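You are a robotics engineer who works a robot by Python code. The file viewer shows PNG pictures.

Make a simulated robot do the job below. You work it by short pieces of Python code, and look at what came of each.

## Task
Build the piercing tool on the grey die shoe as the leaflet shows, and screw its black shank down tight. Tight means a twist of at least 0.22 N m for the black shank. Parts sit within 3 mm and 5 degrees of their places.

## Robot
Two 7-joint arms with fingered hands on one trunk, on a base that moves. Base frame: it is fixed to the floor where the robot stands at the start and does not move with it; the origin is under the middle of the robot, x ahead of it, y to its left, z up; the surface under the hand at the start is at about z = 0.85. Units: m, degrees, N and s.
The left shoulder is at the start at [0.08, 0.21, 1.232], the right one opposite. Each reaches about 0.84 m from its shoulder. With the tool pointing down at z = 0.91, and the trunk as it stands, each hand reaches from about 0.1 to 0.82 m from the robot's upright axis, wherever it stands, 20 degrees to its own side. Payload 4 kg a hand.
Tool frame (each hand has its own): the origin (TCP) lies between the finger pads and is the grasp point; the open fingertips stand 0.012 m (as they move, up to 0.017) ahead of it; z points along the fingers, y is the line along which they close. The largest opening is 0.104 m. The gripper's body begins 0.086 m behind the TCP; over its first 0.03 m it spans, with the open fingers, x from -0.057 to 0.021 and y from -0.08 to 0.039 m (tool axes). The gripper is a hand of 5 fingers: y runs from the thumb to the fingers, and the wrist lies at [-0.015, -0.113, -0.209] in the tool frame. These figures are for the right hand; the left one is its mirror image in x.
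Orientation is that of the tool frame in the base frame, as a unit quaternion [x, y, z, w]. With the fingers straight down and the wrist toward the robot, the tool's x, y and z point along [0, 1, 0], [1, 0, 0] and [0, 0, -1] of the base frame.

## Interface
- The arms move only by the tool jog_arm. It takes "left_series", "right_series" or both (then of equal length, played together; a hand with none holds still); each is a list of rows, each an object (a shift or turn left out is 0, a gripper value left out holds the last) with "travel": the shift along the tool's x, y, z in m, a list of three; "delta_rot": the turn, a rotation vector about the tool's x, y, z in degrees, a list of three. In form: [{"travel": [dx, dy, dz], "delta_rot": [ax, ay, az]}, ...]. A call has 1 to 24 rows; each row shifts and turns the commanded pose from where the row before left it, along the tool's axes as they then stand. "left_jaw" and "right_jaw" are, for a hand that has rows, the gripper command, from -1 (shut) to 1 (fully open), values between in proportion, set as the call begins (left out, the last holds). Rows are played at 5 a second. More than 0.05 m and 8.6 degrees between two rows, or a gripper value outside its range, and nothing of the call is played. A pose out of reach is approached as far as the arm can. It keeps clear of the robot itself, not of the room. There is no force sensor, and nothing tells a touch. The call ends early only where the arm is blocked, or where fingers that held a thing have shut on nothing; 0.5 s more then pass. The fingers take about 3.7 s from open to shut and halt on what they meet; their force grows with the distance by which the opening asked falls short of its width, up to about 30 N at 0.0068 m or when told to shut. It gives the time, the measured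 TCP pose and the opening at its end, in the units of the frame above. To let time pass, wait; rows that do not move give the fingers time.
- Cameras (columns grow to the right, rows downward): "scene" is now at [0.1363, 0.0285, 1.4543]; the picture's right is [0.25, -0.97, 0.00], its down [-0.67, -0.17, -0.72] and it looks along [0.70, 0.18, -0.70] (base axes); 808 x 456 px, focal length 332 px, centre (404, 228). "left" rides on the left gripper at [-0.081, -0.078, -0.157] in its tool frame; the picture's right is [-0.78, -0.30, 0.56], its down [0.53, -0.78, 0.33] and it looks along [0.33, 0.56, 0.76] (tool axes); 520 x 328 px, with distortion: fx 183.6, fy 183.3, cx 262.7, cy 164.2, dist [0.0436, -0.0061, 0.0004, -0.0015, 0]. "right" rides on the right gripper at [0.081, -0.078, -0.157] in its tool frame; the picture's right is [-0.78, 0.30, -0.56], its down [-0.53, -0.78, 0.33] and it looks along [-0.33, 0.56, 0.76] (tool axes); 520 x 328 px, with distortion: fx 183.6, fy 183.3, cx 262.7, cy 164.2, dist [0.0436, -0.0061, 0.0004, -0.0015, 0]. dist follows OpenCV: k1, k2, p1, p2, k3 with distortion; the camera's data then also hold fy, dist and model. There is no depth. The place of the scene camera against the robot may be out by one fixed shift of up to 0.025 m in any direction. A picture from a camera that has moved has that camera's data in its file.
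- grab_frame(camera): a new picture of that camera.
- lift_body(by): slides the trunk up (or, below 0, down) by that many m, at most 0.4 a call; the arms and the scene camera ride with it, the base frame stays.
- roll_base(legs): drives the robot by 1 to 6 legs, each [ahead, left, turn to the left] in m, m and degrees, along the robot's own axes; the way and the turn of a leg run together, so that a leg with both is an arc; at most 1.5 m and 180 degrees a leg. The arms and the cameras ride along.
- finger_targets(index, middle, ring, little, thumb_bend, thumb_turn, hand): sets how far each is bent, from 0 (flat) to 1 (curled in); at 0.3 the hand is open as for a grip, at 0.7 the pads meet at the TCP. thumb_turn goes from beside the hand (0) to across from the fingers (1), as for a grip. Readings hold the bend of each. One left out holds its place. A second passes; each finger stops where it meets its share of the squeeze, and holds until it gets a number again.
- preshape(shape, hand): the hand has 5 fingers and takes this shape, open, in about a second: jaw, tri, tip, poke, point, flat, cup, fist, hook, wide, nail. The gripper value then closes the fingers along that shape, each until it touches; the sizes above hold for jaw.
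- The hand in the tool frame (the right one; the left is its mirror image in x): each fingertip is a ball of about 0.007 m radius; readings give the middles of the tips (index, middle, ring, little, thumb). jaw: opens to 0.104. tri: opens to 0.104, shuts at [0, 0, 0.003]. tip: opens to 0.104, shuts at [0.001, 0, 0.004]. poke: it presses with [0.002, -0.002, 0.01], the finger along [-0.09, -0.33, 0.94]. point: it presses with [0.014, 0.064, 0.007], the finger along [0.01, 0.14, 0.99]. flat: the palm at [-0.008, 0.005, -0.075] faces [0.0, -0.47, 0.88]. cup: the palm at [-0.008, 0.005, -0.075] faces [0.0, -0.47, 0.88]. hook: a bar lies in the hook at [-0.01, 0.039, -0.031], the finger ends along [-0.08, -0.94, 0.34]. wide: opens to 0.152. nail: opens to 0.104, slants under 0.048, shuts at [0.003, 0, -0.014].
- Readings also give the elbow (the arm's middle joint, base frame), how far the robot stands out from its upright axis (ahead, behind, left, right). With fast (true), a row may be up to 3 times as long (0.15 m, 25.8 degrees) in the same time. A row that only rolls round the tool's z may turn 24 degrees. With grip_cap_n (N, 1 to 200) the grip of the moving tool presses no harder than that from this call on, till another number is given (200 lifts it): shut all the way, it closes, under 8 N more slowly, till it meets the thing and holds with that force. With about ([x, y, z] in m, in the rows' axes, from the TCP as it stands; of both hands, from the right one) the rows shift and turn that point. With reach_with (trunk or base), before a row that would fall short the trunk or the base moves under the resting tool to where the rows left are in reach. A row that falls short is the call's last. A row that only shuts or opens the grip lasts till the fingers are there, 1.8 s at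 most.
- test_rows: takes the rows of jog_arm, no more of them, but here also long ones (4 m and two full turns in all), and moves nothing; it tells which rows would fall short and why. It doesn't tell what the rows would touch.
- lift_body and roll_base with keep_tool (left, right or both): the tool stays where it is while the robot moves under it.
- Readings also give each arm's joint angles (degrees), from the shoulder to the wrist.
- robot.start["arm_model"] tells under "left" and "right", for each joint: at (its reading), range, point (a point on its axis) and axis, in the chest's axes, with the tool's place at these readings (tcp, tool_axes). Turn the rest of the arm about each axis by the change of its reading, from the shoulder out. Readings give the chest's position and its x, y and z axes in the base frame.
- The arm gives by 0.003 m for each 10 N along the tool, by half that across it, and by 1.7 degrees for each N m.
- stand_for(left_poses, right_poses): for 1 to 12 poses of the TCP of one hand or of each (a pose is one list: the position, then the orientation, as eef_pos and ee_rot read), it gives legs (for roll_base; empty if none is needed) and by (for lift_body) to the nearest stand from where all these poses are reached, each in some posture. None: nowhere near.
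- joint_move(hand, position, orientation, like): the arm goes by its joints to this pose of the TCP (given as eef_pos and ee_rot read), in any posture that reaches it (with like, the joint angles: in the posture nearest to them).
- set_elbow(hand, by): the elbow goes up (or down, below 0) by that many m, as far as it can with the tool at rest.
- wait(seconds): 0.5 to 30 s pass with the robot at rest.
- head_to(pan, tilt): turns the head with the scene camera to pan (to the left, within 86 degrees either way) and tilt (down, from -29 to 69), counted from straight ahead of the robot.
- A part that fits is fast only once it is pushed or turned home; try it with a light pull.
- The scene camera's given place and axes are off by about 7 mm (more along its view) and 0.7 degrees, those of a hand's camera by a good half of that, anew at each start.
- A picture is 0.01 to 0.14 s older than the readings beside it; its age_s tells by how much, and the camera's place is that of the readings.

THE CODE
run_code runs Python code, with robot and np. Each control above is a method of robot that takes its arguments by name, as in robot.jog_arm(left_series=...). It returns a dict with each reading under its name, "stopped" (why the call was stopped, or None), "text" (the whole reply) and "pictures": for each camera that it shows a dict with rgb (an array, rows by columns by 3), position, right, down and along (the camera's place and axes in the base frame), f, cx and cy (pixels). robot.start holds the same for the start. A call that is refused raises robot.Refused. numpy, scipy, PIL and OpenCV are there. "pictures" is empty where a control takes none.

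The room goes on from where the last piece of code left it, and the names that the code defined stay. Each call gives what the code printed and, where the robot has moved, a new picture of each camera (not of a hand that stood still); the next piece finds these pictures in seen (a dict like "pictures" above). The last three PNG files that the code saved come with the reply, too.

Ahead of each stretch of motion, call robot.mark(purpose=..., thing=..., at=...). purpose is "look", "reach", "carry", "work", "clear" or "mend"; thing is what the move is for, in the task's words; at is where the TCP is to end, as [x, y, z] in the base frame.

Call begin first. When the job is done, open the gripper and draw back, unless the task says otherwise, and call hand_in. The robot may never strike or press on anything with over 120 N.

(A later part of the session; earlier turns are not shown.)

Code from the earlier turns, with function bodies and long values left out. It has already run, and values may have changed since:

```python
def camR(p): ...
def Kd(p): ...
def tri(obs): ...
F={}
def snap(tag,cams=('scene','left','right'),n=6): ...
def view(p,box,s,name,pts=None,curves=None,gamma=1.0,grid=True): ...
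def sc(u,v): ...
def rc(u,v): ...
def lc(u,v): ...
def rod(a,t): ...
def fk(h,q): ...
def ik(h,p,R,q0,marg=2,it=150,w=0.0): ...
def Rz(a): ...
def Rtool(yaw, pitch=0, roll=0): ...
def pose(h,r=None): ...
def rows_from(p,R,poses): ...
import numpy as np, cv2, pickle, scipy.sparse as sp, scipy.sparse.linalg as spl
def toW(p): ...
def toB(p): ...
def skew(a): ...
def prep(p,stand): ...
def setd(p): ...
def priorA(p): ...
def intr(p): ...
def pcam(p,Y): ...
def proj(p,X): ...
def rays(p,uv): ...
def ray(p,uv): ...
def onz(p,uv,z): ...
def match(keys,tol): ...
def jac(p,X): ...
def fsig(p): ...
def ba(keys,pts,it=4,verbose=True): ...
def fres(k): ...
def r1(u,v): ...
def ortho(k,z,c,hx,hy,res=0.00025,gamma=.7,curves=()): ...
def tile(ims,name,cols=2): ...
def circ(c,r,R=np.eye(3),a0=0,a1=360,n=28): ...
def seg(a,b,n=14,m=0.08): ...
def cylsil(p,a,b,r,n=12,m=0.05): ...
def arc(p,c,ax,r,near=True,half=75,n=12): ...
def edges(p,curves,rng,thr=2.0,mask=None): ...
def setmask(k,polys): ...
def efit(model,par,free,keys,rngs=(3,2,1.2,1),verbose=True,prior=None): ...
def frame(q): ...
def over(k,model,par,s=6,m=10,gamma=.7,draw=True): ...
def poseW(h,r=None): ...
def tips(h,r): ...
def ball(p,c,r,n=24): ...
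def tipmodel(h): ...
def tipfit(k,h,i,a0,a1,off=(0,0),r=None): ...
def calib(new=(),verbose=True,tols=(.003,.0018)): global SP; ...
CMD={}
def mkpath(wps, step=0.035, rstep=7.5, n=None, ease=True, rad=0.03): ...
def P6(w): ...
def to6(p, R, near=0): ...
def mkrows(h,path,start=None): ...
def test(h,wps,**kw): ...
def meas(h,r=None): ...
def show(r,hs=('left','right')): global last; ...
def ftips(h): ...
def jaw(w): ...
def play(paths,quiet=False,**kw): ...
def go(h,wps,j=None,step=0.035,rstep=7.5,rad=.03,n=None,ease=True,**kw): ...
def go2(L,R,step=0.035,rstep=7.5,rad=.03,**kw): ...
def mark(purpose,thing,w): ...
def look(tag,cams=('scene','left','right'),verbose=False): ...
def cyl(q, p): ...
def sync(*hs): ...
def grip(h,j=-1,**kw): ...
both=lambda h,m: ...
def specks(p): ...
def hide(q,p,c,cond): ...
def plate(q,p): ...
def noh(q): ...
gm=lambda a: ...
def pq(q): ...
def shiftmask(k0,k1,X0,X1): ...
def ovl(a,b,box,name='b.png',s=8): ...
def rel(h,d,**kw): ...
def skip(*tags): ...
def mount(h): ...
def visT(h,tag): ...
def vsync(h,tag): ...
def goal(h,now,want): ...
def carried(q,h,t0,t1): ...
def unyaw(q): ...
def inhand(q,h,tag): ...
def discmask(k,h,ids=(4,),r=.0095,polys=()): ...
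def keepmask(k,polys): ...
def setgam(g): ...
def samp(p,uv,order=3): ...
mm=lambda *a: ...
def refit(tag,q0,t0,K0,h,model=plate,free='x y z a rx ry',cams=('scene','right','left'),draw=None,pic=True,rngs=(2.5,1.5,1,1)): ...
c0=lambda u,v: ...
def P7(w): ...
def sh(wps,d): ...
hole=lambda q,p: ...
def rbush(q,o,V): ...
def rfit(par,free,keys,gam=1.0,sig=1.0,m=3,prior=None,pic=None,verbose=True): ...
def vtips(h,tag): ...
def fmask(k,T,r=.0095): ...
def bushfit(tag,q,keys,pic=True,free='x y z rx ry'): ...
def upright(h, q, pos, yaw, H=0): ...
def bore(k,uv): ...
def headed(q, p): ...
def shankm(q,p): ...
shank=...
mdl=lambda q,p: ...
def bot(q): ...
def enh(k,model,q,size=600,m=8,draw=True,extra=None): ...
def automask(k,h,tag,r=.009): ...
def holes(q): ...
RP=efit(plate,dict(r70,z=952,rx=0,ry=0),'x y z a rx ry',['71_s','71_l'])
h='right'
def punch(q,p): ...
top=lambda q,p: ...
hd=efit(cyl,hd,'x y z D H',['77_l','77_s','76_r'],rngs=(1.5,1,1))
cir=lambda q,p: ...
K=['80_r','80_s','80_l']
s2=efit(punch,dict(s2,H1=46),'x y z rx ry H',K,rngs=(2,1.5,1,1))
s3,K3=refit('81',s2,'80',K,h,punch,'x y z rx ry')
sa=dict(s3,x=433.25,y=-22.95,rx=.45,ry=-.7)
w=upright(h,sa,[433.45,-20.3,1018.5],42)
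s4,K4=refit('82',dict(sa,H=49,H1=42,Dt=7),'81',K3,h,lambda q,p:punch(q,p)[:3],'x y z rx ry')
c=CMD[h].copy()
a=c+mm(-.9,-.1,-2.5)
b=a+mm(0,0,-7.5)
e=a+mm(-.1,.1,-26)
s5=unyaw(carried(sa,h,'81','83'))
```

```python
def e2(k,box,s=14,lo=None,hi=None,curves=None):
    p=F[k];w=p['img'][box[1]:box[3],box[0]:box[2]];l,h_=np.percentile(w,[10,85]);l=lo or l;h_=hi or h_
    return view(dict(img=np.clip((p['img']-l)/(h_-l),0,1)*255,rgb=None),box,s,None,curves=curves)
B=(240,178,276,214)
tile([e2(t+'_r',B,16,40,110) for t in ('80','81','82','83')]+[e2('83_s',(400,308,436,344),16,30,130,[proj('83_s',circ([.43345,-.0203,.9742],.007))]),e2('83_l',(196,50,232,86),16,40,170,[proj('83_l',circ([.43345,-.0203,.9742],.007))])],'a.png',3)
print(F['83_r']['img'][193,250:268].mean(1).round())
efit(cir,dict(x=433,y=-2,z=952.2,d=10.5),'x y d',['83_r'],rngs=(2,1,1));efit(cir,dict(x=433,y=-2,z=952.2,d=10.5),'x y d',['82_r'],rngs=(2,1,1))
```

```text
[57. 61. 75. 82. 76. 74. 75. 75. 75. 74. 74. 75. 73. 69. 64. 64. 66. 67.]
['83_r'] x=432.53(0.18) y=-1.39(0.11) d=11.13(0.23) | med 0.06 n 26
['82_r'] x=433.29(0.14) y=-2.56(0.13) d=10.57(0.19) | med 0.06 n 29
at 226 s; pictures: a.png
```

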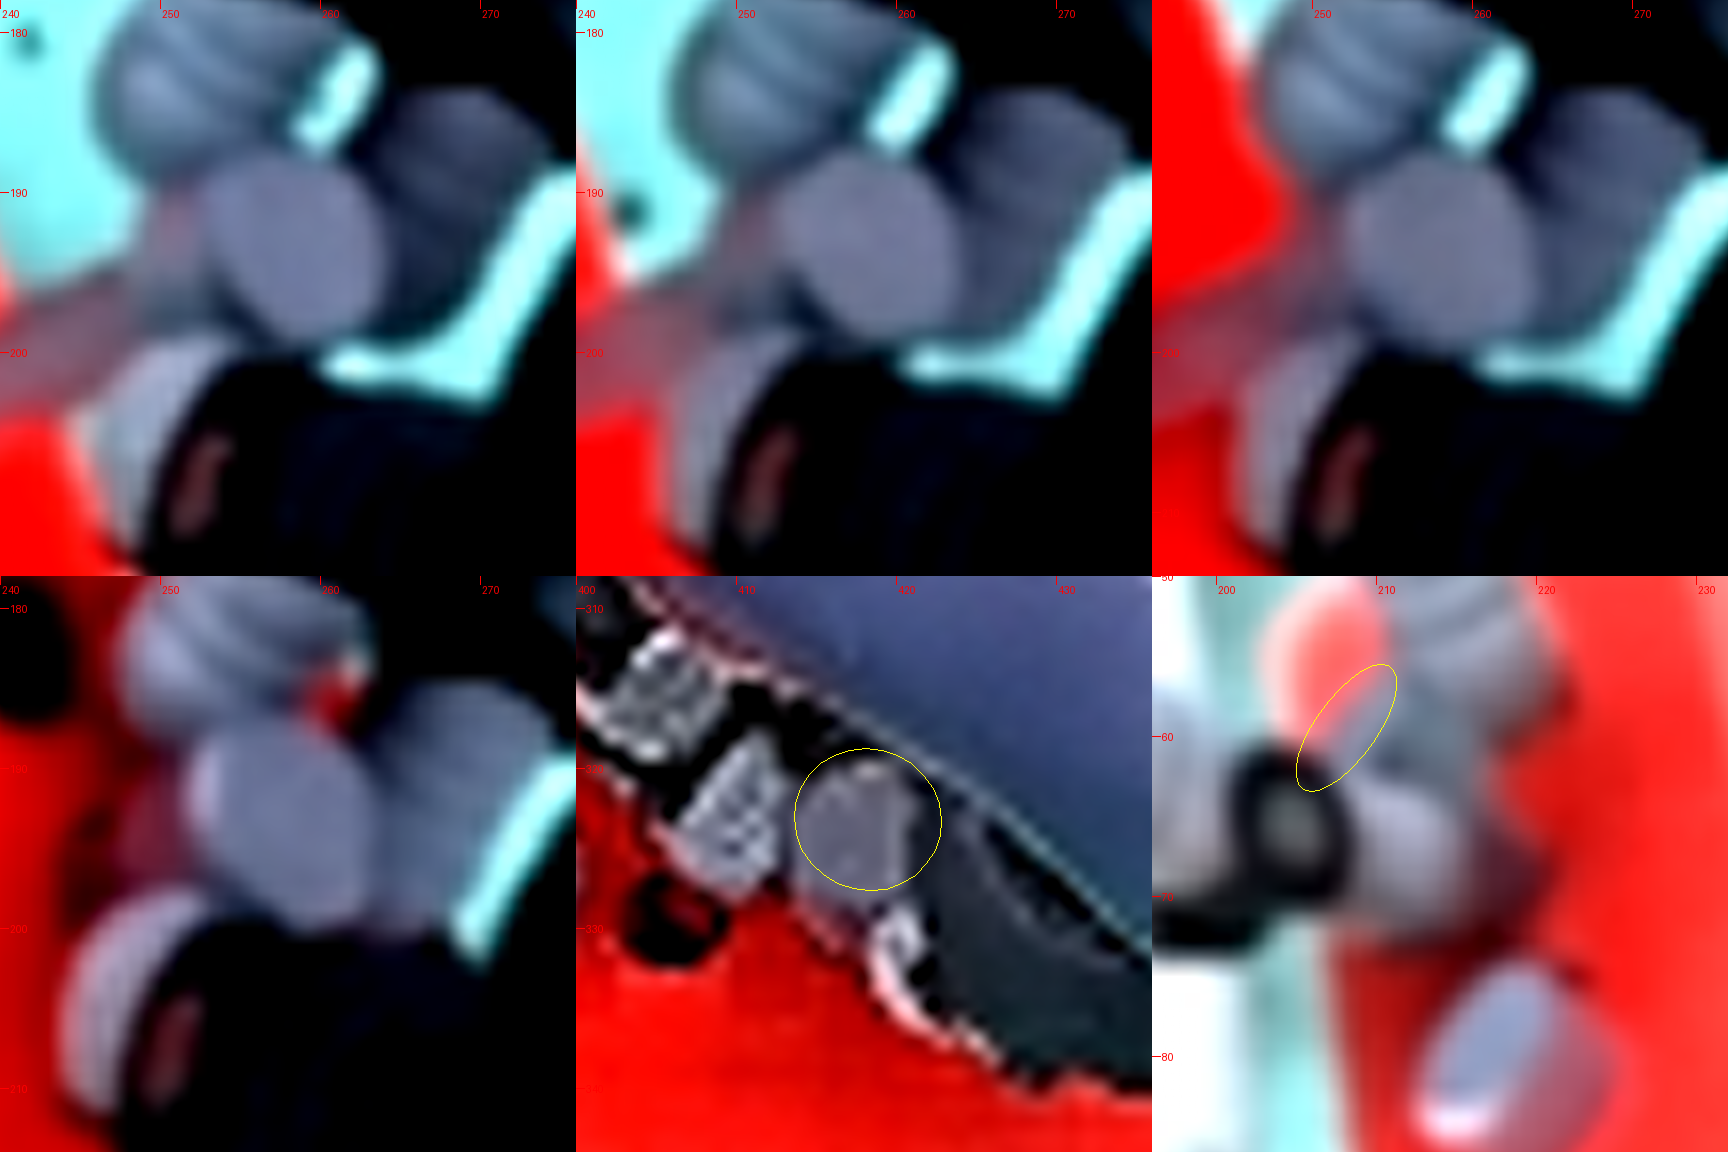

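```python
rel(h,[.6,-.6,-6.6],n=3);ftips(h)
mark('clear','small punch',CMD[h])
grip(h,jaw(.022))
look('84');vsync(h,'84')
hs=dict(x=433.5,y=-20.3,z=962,D=14.7,H=9.4,rx=0,ry=0)
tile([enh('84_'+c,cyl,hs,600,m=16) for c in 'rsl'],'a.png',3)
```

```text
stopped: None t 226.3 chest [ 0.1101 -0.0008  1.2744]
right [431.4 -23.3 966.3  42.1   3.7  -1.8] err [-0.46  0.36  1.78  0.11  0.18  0.11] w 6.6 tri q [38.2, 75.1, -117.1, 131.7, 21.5, -63.7, 69.4] el [ 0.41 -0.41  1.21]
  * right joints allow a turn about the tool's z of : [50.0, -40.0]
tips [[8.2, 12.7, 3.8], [-9.0, 8.2, 2.7], [-24.7, -3.7, -66.3], [-37.1, -5.6, -70.0], [1.2, -9.4, 3.3]] [0.66, 0.69, 1.0, 1.0, 0.68, 1.0]
stopped: None t 227.6 chest [ 0.1099 -0.0007  1.2744]
right [431.2 -23.2 966.4  42.    3.5  -1.7] err [-0.65  0.43  1.88 -0.01 -0.06  0.17] w 23.4 tri q [38.1, 75.2, -117.0, 131.7, 21.8, -63.7, 69.3] el [ 0.41 -0.4   1.21]
  * right joints allow a turn about the tool's z of : [50.0, -40.0]
tips [[8.5, 17.7, 4.3], [-9.1, 17.7, 3.6], [-25.2, -6.7, -59.6], [-36.2, -8.6, -63.1], [-0.1, -18.5, 2.6]] [0.61, 0.61, 0.98, 0.97, 0.6, 1.0]
84_s (909, 0.15) [0.16 0.05 0.03 0.   0.01 0.  ]
84_l (164, 0.15) [ 0.52 -0.35 -0.5  -0.03  0.01  0.02]
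84_r (123, 0.16) [ 0.51  1.35 -0.55 -0.05 -0.1   0.02]
vis right [430.82 -23.49 966.03  42.04   3.56  -1.81]
at 228 s; pictures: scene, right, a.png
```

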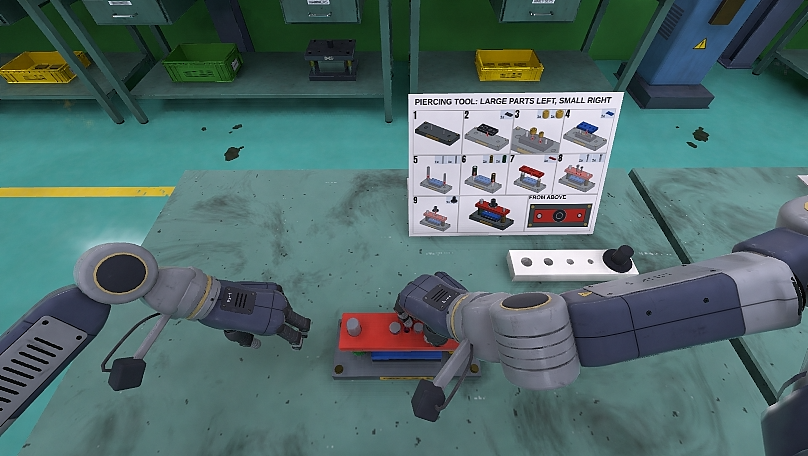

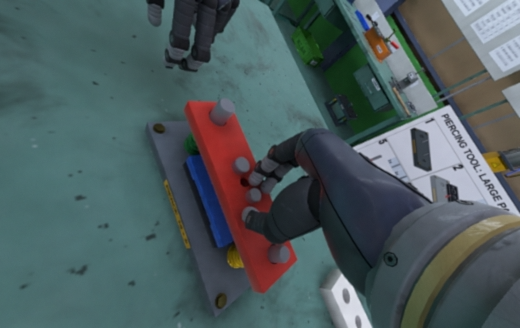

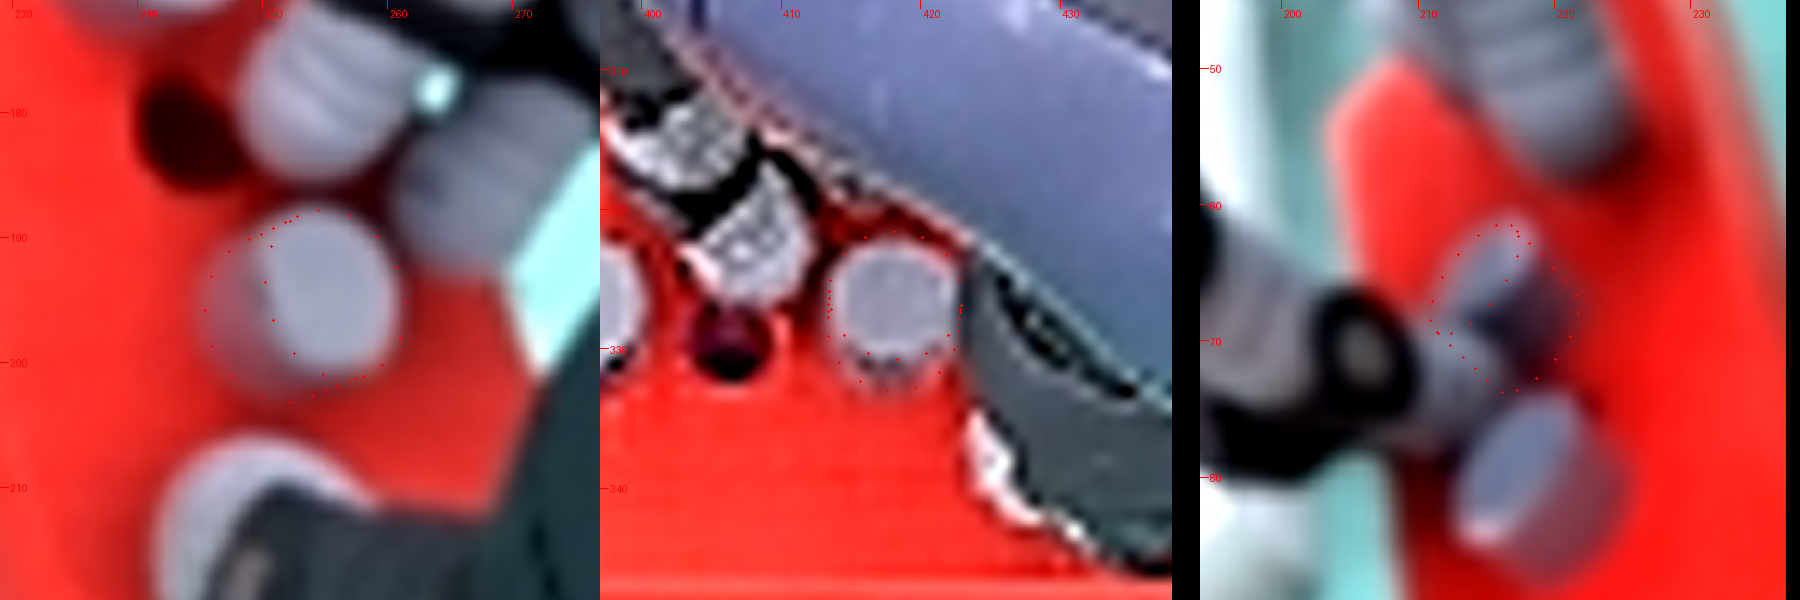

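```python
Ks=['71_r','72_r','78_r','79_r','73_s','76_s']
for k in Ks: F[k].pop('mask',None)
sk=efit(shankm,dict(shank,H=34,Tf=6),'x y z D H Df Tf',Ks,rngs=(2,1.5,1,1))
def dark(k,q,size=600,m=8,draw=True,hi=70):
    p=F[k];cu=[proj(p,c) for c in shankm(q,p)];a=np.vstack(cu);lo=np.maximum(a.min(0)-m,0).astype(int);h_=np.minimum(a.max(0)+m,p['img'].shape[1::-1]).astype(int)
    return view(dict(img=np.clip((p['img']-10)/(hi-10),0,1)*255,rgb=None),(lo[0],lo[1],h_[0],h_[1]),size/max(h_-lo),None,curves=cu if draw else None)
tile([dark(k,sk) for k in Ks],'a.png',3)
tile([dark(k,sk,draw=False) for k in Ks],'b.png',3)
tile([view('71_r',(195,5,290,135),7,None,gamma=.7),view('76_s',(410,195,590,235),6,None,gamma=.7)],'c.png',2)
```

```text
['71_r', '72_r', '78_r', '79_r', '73_s', '76_s'] x=606.25(0.13) y=-436.30(0.11) z=916.83(0.22) D=27.61(0.11) H=38.18(0.19) Df=55.68(0.13) Tf=0.16(0.14) | med 0.16 n 560
at 228 s; pictures: a.png, b.png
```

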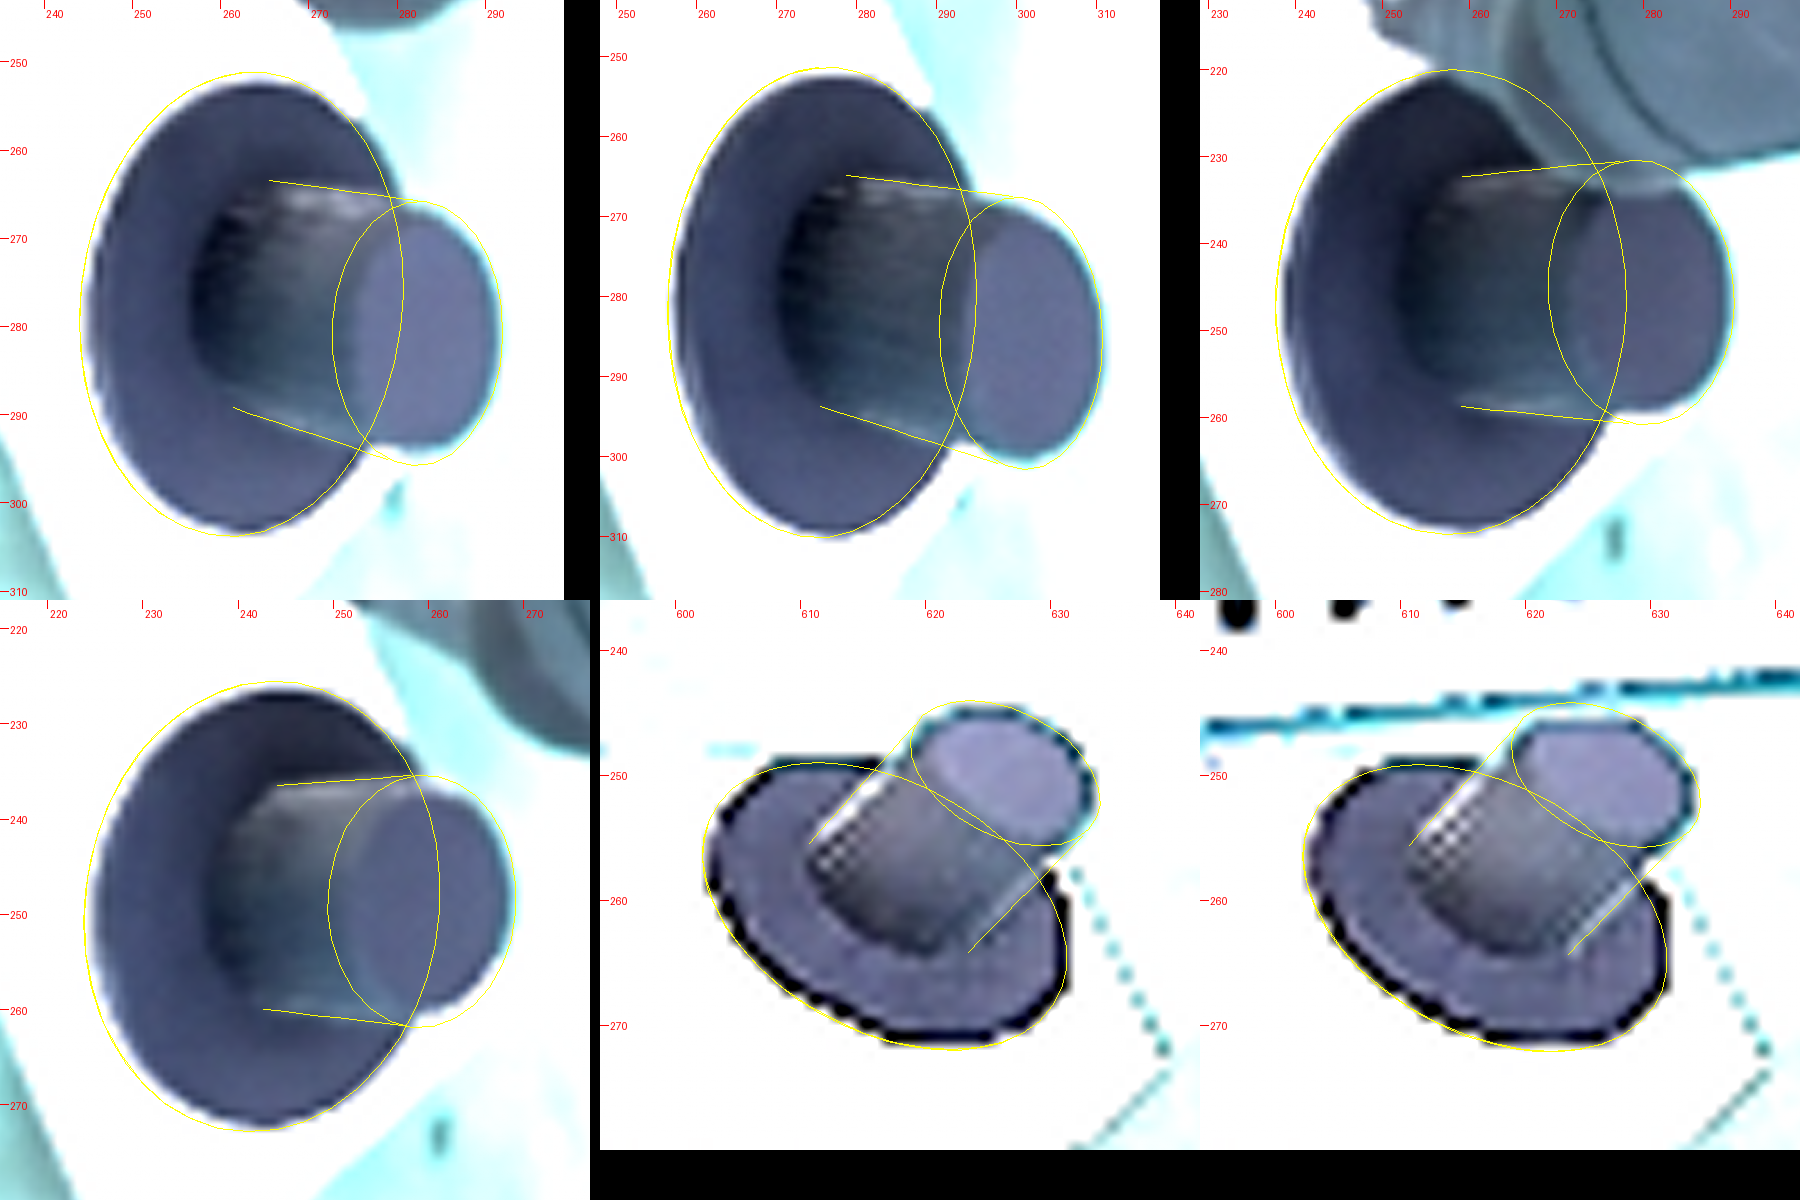

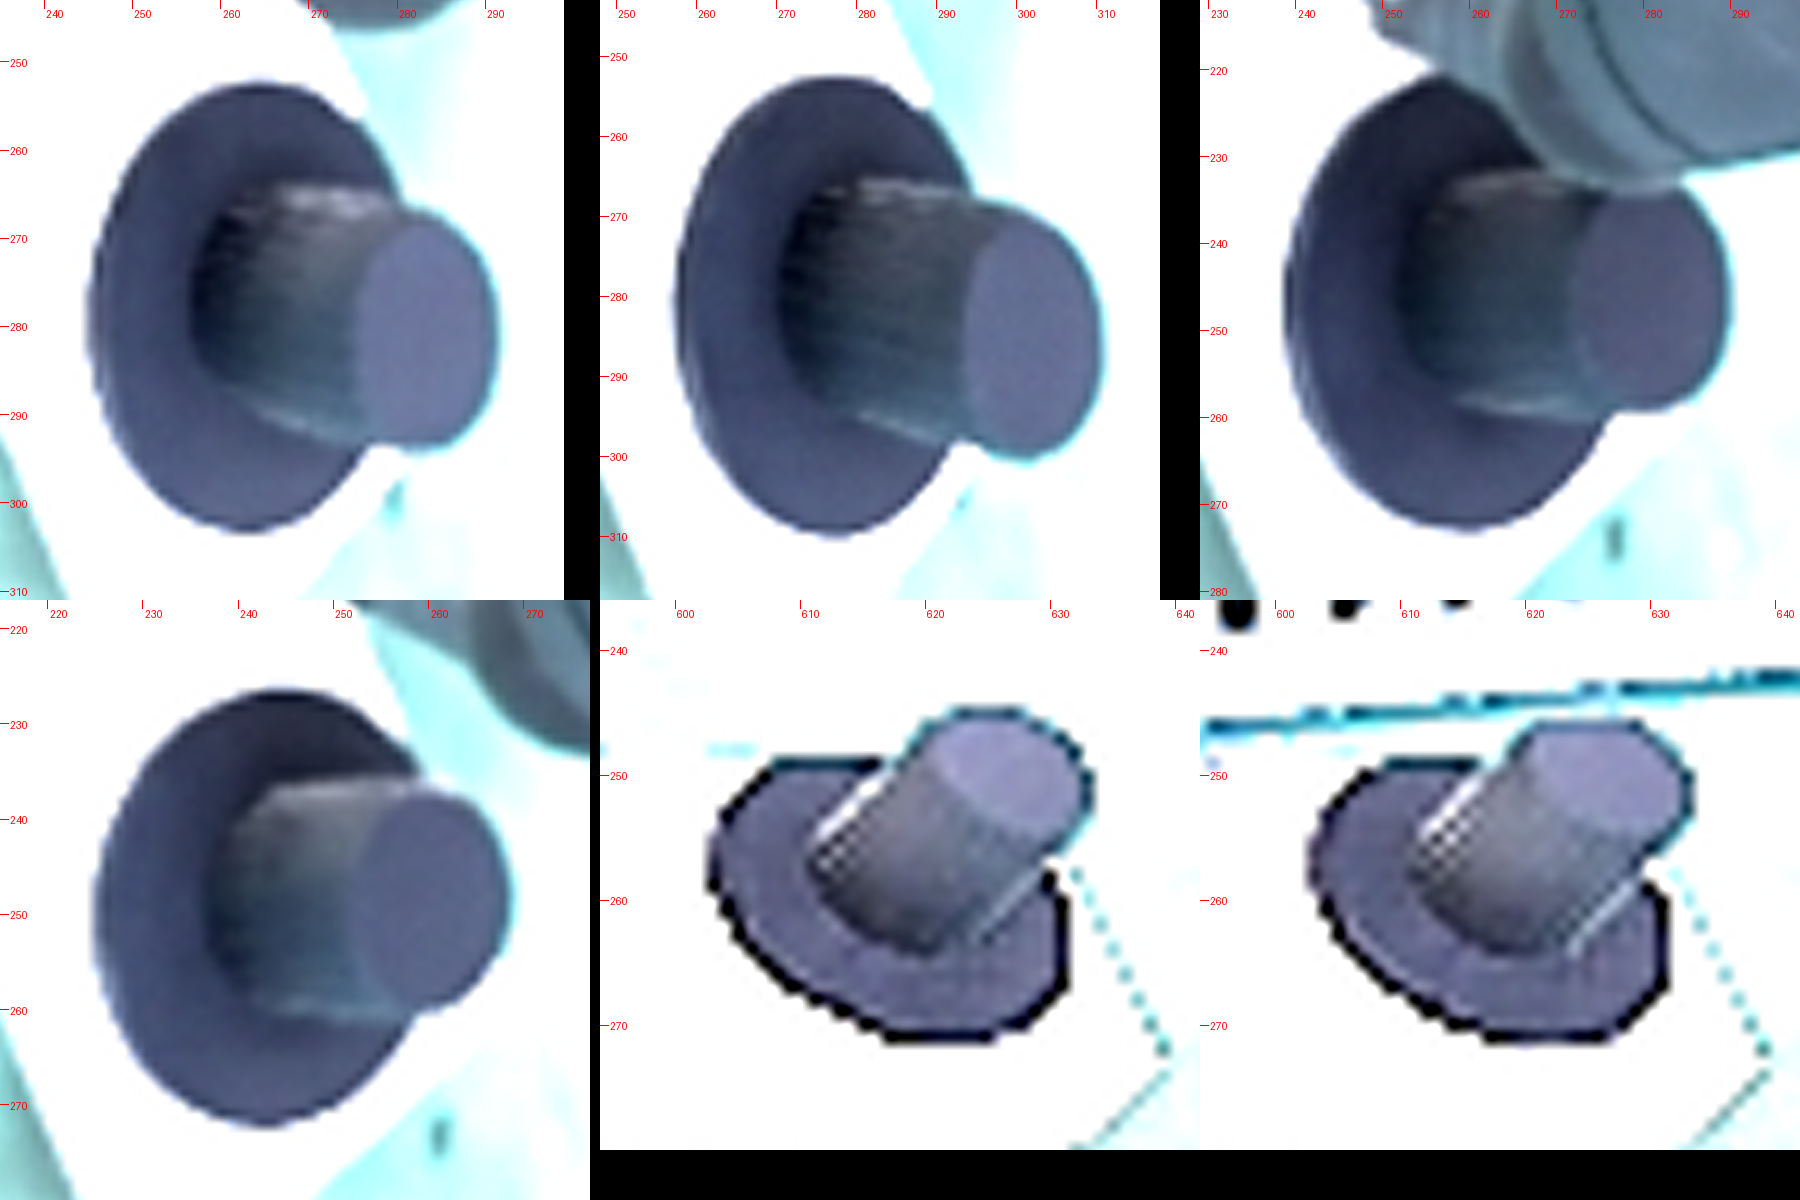

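```python
c=CMD[h].copy()
w=mm(605.9,-436.7,940,45)
wps=[c+mm(0,0,45),mm(590,-400,1005,45),w]
test(h,wps,rad=[.03,.05])
for yw in (180,200,215,230,250):
    print(yw);test(h,[c+mm(0,0,45),mm(433,-2,1015,100),mm(433,-2,1015,yw),mm(433,-2,995,yw),mm(433,-2,990,30)],rad=.001)
q0=np.array([30.9, 98.1, -104.1, 111.4, 111.6, -40.0, -31.5])
print([ (j['range']) for j in robot.start['arm_model']['right']['joints']] if 'joints' in robot.start['arm_model']['right'] else robot.start['arm_model']['right'].keys())
```

```text
every row is in reach
180
every row is in reach
200
every row is in reach
215
every row is in reach
230
every row is in reach
250
every row is in reach
dict_keys(['at', 'range', 'point', 'axis', 'slides', 'tcp', 'tool_axes'])
at 228 s; pictures: scene
```

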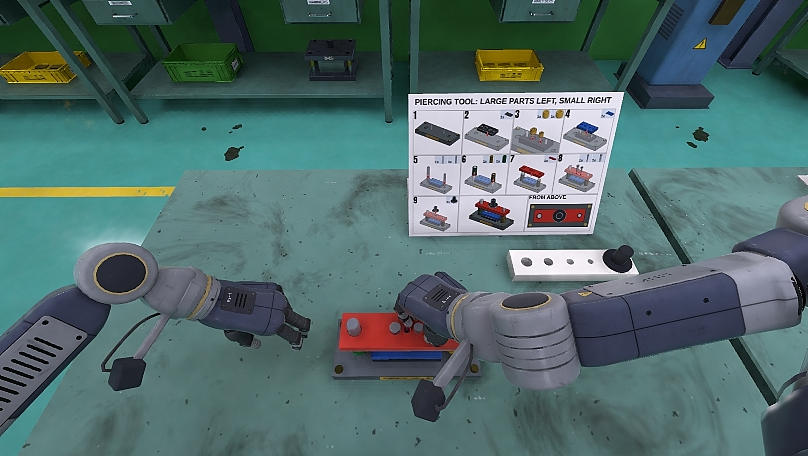

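```python
mark('reach','black shank',mm(606,-436.5,907))
go(h,wps,j=jaw(.046),rad=[.03,.05])
look('85');vsync(h,'85')
hs=efit(cyl,hs,'x y z D H',['85_l','85_s','84_r'],rngs=(1.5,1,1));print(bot(hs))
hd=efit(cyl,hd,'x y z D H',['85_l','85_s','84_r'],rngs=(1.5,1,1));print(bot(hd))
RP2=efit(plate,{k:v for k,v in RP.items() if k not in('d1','d3')},'x y z a rx ry d2',['85_l','85_s'],rngs=(1.5,1,1))
hc=efit(cir,dict(x=433,y=-2,z=952.2,d=10.5),'x y d',['85_s'],rngs=(2,1,1))
tile([enh('85_'+c,cyl,hs,600,m=22) for c in 'sl']+[dark('85_'+c,sk,m=20,hi=160) for c in 'rs'],'a.png',2)
```

```text
stopped: None t 233.2 chest [ 0.1109 -0.0013  1.2746]
right [ 605.1 -437.8  938.9   44.6   -0.     0.1] err [-0.77 -1.06 -1.1  -0.41 -0.02  0.11] w 46.3 tri q [72.3, 56.7, -62.8, 65.2, 81.3, -79.5, -63.7] el [ 0.25 -0.45  1.1 ]
  * right joints allow a turn about the tool's z of : [150.0, -90.0]
85_s (1085, 0.12) [ 0.08  0.05  0.05 -0.    0.01  0.  ]
85_l (165, 0.12) [-0.34 -1.26 -0.24 -0.04 -0.05  0.09]
85_r (151, 0.19) [-0.87  0.7   0.53  0.01  0.02  0.06]
vis right [ 604.38 -438.02  938.56   44.63   -0.12    0.09]
['85_l', '85_s', '84_r'] x=432.65(0.10) y=-19.73(0.08) z=962.32(0.15) D=14.21(0.12) H=9.77(0.23) | med 0.09 n 181
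[432.65 -19.73 952.55]
['85_l', '85_s', '84_r'] x=432.84(0.09) y=16.10(0.07) z=961.65(0.11) D=17.26(0.11) H=9.80(0.21) | med 0.14 n 181
[432.84  16.1  951.85]
['85_l', '85_s'] x=432.75(0.07) y=-1.82(0.10) z=951.94(0.11) a=0.49(0.06) rx=-0.09(0.06) ry=-0.69(0.19) d2=10.44(0.28) | med 0.14 n 249
['85_s'] x=432.37(0.16) y=-2.08(0.16) d=10.39(0.23) | med 0.06 n 29
at 233 s; pictures: scene, right, a.png
```

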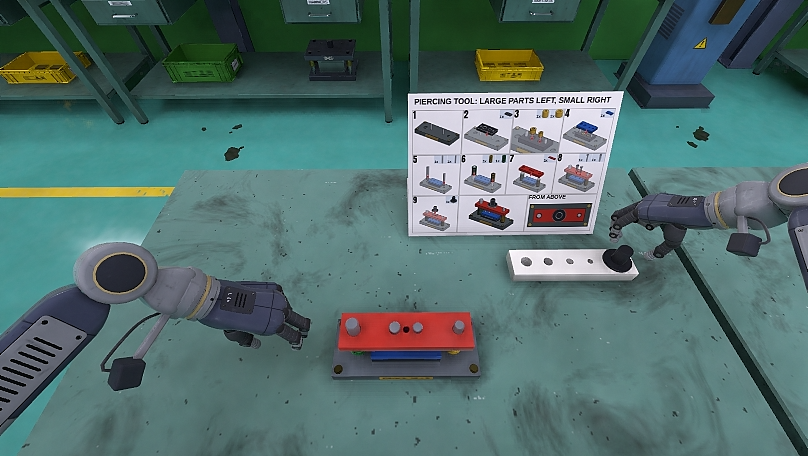

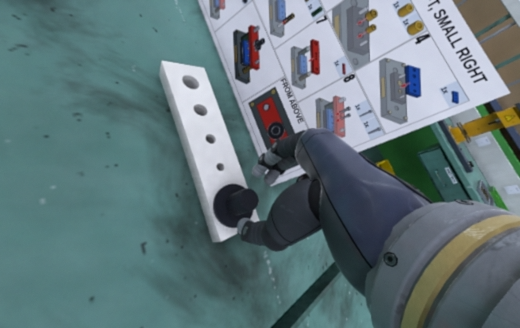

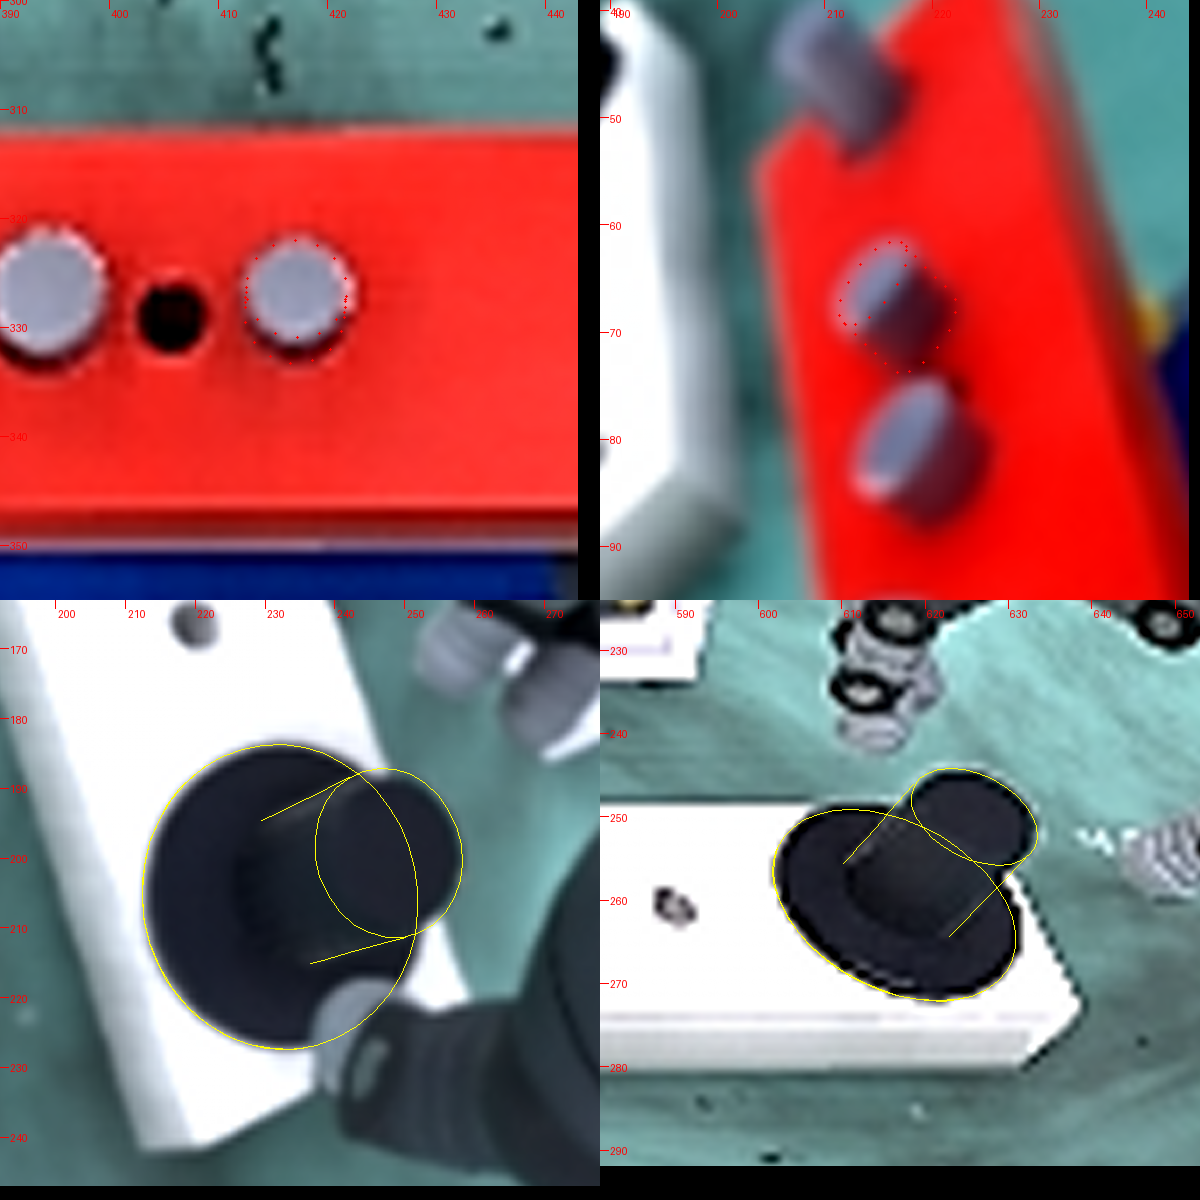

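```python
w=mm(605.7,-436.8,906.5,45)
test(h,[w,w+mm(0,0,50),mm(560,-300,1030,70),mm(440,-20,1030,215),mm(433,-2,1020,230),mm(433,-2,995,230),mm(433,-2,992,50)],rad=[.001,.03,.06,.02,.001,.001])
go(h,[w],n=4)
grip(h,-1,grip_cap_n=200)
look('86');vsync(h,'86')
tile([dark('86_'+c,sk,m=20,hi=160) for c in 'rs'],'a.png',2)
```

```text
every row is in reach
stopped: None t 234.4 chest [ 0.1109 -0.0013  1.2742]
right [ 606.4 -435.5  907.8   45.1    0.1    0. ] err [0.72 1.33 1.3  0.06 0.11 0.02] w 46.3 tri q [71.6, 54.6, -64.6, 61.9, 81.4, -76.2, -67.6] el [ 0.25 -0.44  1.09]
  * right joints allow a turn about the tool's z of : [170.0, -70.0]
stopped: None t 236.3 chest [ 0.111  -0.0014  1.2742]
right [ 606.4 -435.7  907.6   45.1    0.2    0. ] err [0.74 1.11 1.1  0.06 0.22 0.05] w 16.3 tri q [71.7, 54.6, -64.6, 61.9, 81.4, -76.2, -67.6] el [ 0.25 -0.44  1.09]
  * right joints allow a turn about the tool's z of : [170.0, -70.0]
tips [[9.8, 12.7, 4.0], [-10.0, 14.2, 3.6], [-24.6, -7.7, -61.6], [-35.9, -7.8, -67.0], [0.4, -17.8, 2.9]] [0.65, 0.65, 0.99, 1.0, 0.61, 1.0]
86_s (1090, 0.12) [ 0.02  0.12  0.06 -0.   -0.    0.  ]
86_l (171, 0.13) [-0.37 -1.2  -0.17 -0.03 -0.05  0.08]
86_r (132, 0.23) [ 0.11  1.1   0.16 -0.03 -0.02  0.11]
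vis right [ 606.7  -436.42  906.39   45.09    0.2    -0.04]
at 236 s; pictures: scene, right, a.png
```

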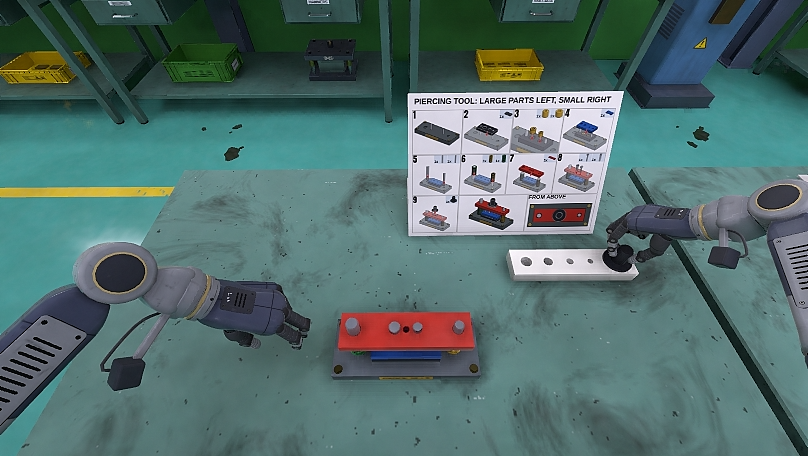

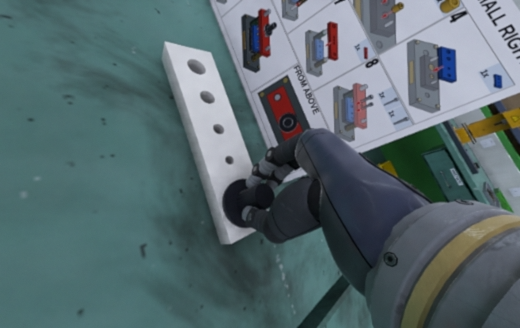

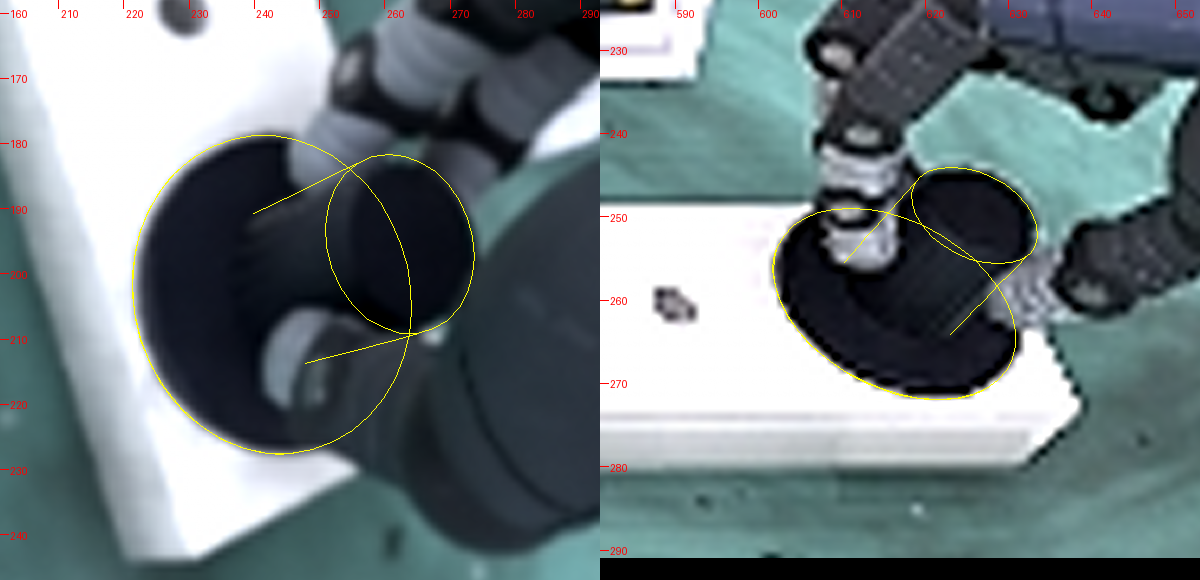

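```python
mark('carry','black shank',mm(432.7,-1.9,996))
c=CMD[h].copy()
go(h,[c+mm(0,0,32)],n=3,ease=False,quiet=True)
wps=[mm(600,-420,990,52),mm(500,-110,1045,170),mm(440,-10,1035,216),mm(432.7,-1.9,1024,225)]
print(len(mkpath([CMD[h]]+wps,.035,8.4,rad=[.04,.06,.02])))
go(h,wps,rstep=8.4,rad=[.04,.06,.02]);ftips(h)
look('87');vsync(h,'87')
k1=unyaw(carried(sk,h,'86','87'));pq(k1)
tile([dark('87_'+c,k1,m=26,hi=200) for c in 'rsl']+[dark('87_'+c,k1,m=26,hi=110,draw=False) for c in 'rsl'],'a.png',3)
```

```text
23
stopped: None t 243.0 chest [0.1109 0.     1.2724]
right [ 432.    -1.9 1023.4  225.3    0.2    0. ] err [-0.69 -0.03 -0.6   0.29  0.22  0.05] w 15.5 tri q [-5.6, 96.4, -106.0, 80.2, 122.1, -104.9, -141.4] el [ 0.49 -0.2   1.31]
  * right joints allow a turn about the tool's z of : [120.0, -50.0]
tips [[3.3, 13.3, 3.9], [-9.3, 13.9, 3.2], [-25.0, -3.9, -65.7], [-37.0, -6.1, -71.0], [-2.0, -19.4, 3.1]] [0.65, 0.66, 1.0, 1.0, 0.62, 1.0]
87_s (867, 0.13) [-0.   -0.03  0.07  0.   -0.   -0.  ]
87_l (171, 0.13) [ 0.65  1.13 -0.07  0.01 -0.08  0.05]
87_r (197, 0.18) [ 0.16  1.01  0.51 -0.03 -0.04  0.03]
vis right [ 431.42   -0.94 1023.48  225.24    0.22   -0.03]
{'x': 431.92, 'y': -0.98, 'z': 1033.93, 'a': 0.0, 'rx': -0.02, 'ry': 0.01}
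at 243 s; pictures: scene, right, a.png
```

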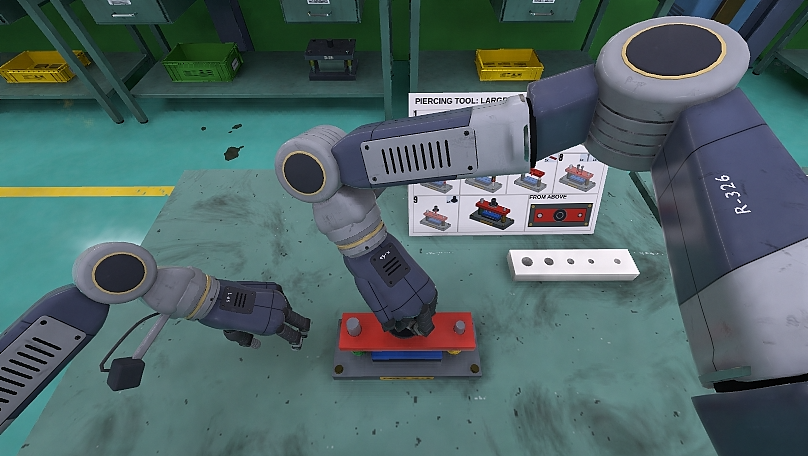

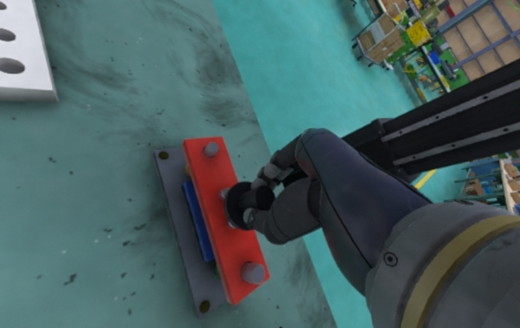

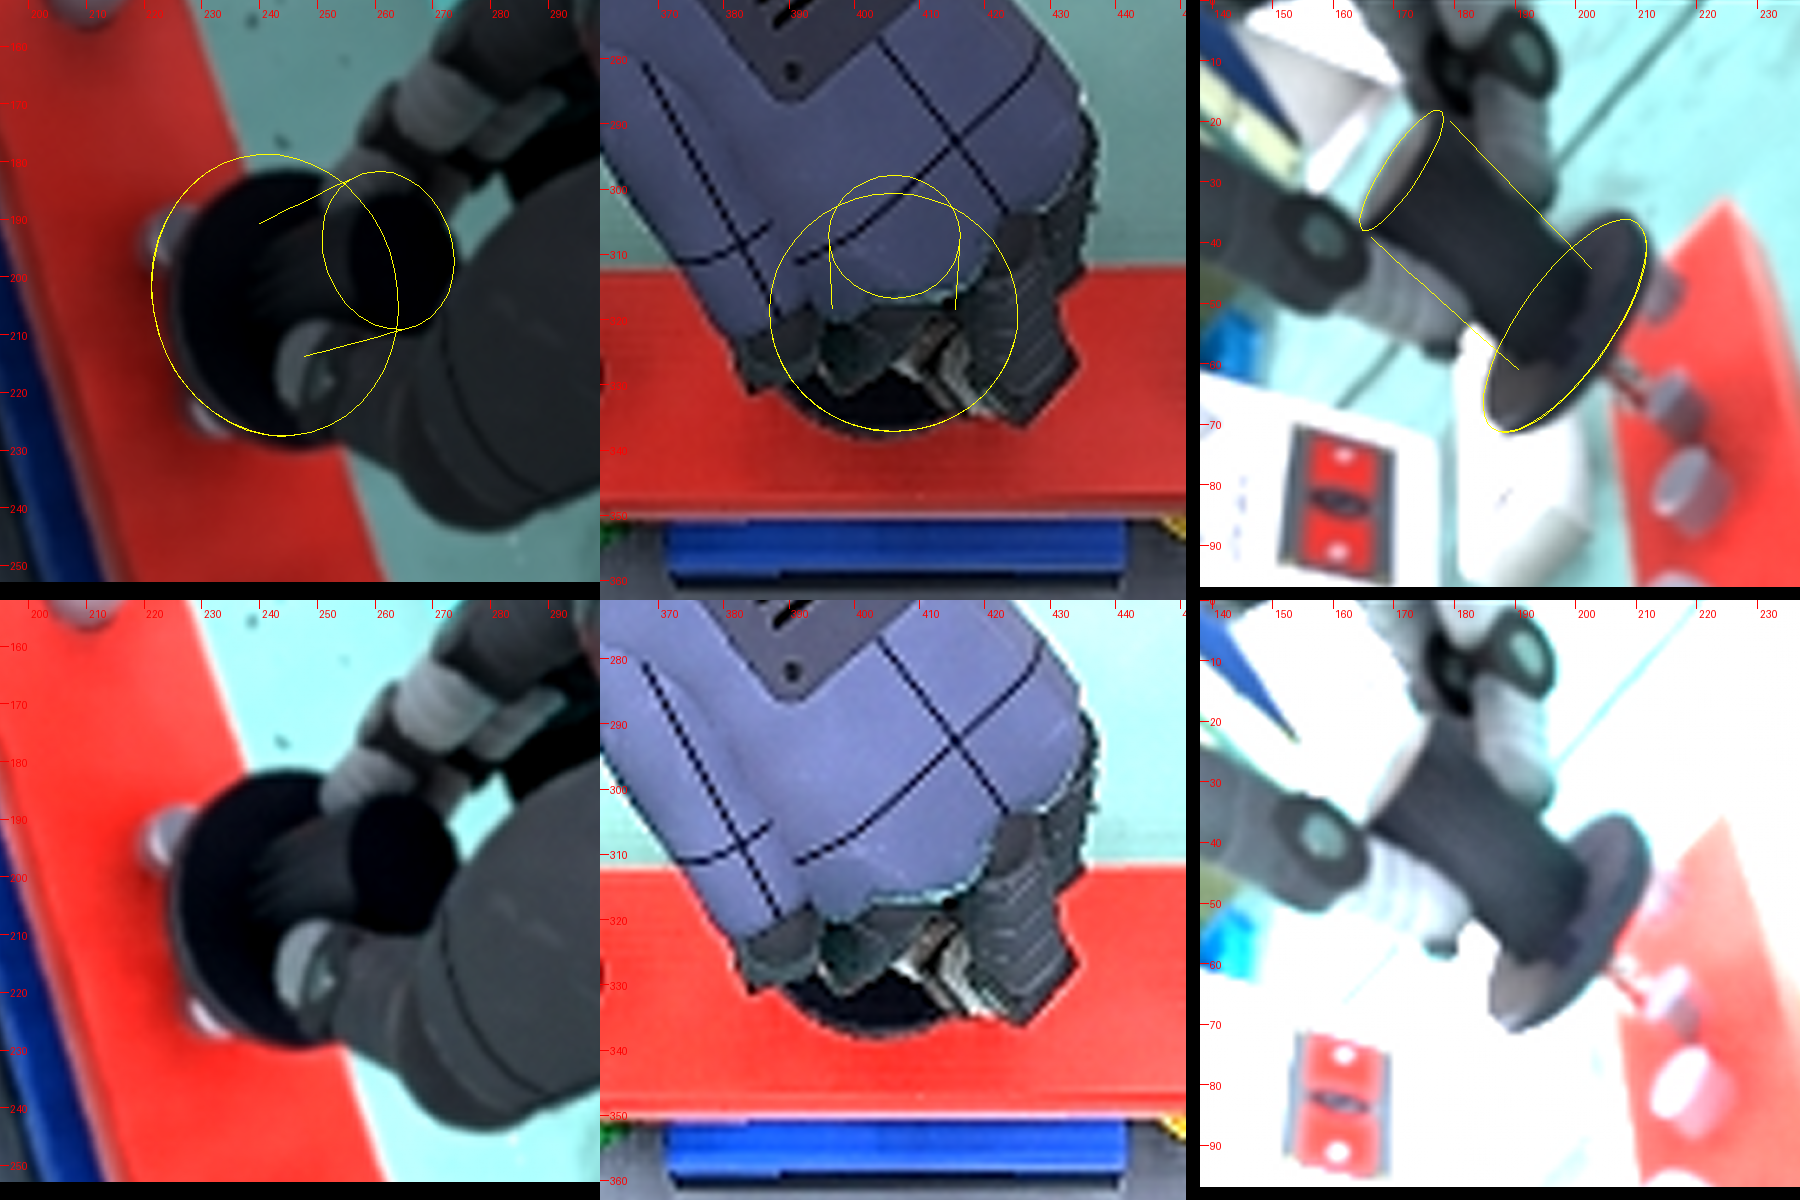

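```python
def shm(q,p):
    c,R=frame(q);ax=R[:,2];P=lambda d:c-ax*d/1e3;r=q['D']/2e3;rf=q['Df']/2e3
    out=[circ(c,q['Dc']/2e3,R)]+cylsil(p,P(3),P(q['H']-q['Tf']-3),r,n=12)+[arc(p,P(q['H']-q['Tf']),ax,rf,near=False,half=88,n=30),arc(p,P(q['H']),ax,rf,half=80,n=30)]
    if p['cam']=='left' and q.get('L'): out+=cylsil(p,P(q['H']+11),P(q['H']+q['L']-1),q['ds']/2e3,n=6)+[arc(p,P(q['H']+q['L']),ax,q['ds']/2e3,half=40,n=4)]
    return out
def dk(k,q,size=600,m=8,draw=True,hi=None,model=None,gam=.6):
    p=F[k];cu=[proj(p,c) for c in (model or shm)(q,p)];a=np.vstack(cu);lo=np.maximum(a.min(0)-m,0).astype(int);h_=np.minimum(a.max(0)+m,p['img'].shape[1::-1]).astype(int)
    return view(k,(lo[0],lo[1],h_[0],h_[1]),size/max(h_-lo),None,curves=cu if draw else None,gamma=gam)
def smask(k,tag,q):
    automask(k,h,tag,r=.009);p=F[k];m=p['mask'].astype(np.uint8)
    if p['cam']=='right': cv2.fillPoly(m,[np.array([(272,190),(300,170),(300,250),(250,235),(245,215),(265,208)],np.int32)],1)
    p['mask']=m>0
for k in Ks: F[k].pop('mask',None)
sm0=efit(shm,dict(x=606.25,y=-436.3,z=918.5,D=27.6,Dc=24.5,H=41.5,Tf=4,Df=55,rx=0,ry=0,a=0),'x y z D Dc H Tf Df',['71_r','72_r','79_r','73_s','76_s','85_s'],rngs=(1.5,1,1))
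K=['87_r','87_s','87_l']
for k in K: smask(k,'87',None)
keepmask('87_s',[[(389,332),(412,334),(413,341),(388,341)]])
k1=unyaw(carried(sm0,h,'86','87'))
k1=efit(shm,dict(k1,x=k1['x']-1,y=k1['y']+3,L=22,ds=6),'x y z rx ry L ds',K,rngs=(3,2,1.5,1,1))
def stip(q,d=None):
    c,R=frame(q);return np.round(c*1e3-R[:,2]*(q['H']+(q['L'] if d is None else d)),2)
print(stip(k1),stip(k1,0),inhand(k1,h,'87'))
tile([dk(k,k1,m=10) for k in K]+[view('87_l',(192,46,228,82),16,None,gamma=1.0)],'a.png',2)
```

```text
['71_r', '72_r', '79_r', '73_s', '76_s', '85_s'] x=606.43(0.11) y=-436.62(0.11) z=918.70(0.20) D=27.78(0.11) Dc=24.55(0.18) H=40.71(0.17) Tf=4.03(0.23) Df=55.44(0.12) | med 0.11 n 637
<string>:24: RuntimeWarning: invalid value encountered in sqrt
['87_r', '87_s', '87_l'] x=431.42(0.19) y=2.74(0.14) z=1035.55(0.06) rx=0.17(0.17) ry=1.96(0.26) L=20.50(0.29) ds=5.99(0.41) | med 0.16 n 150
[429.33   2.93 974.37] [430.03   2.86 994.86] (array([ -2.6 ,  -2.57, -12.08]), array([ 1.48, -1.03]))
at 243 s; pictures: a.png
```

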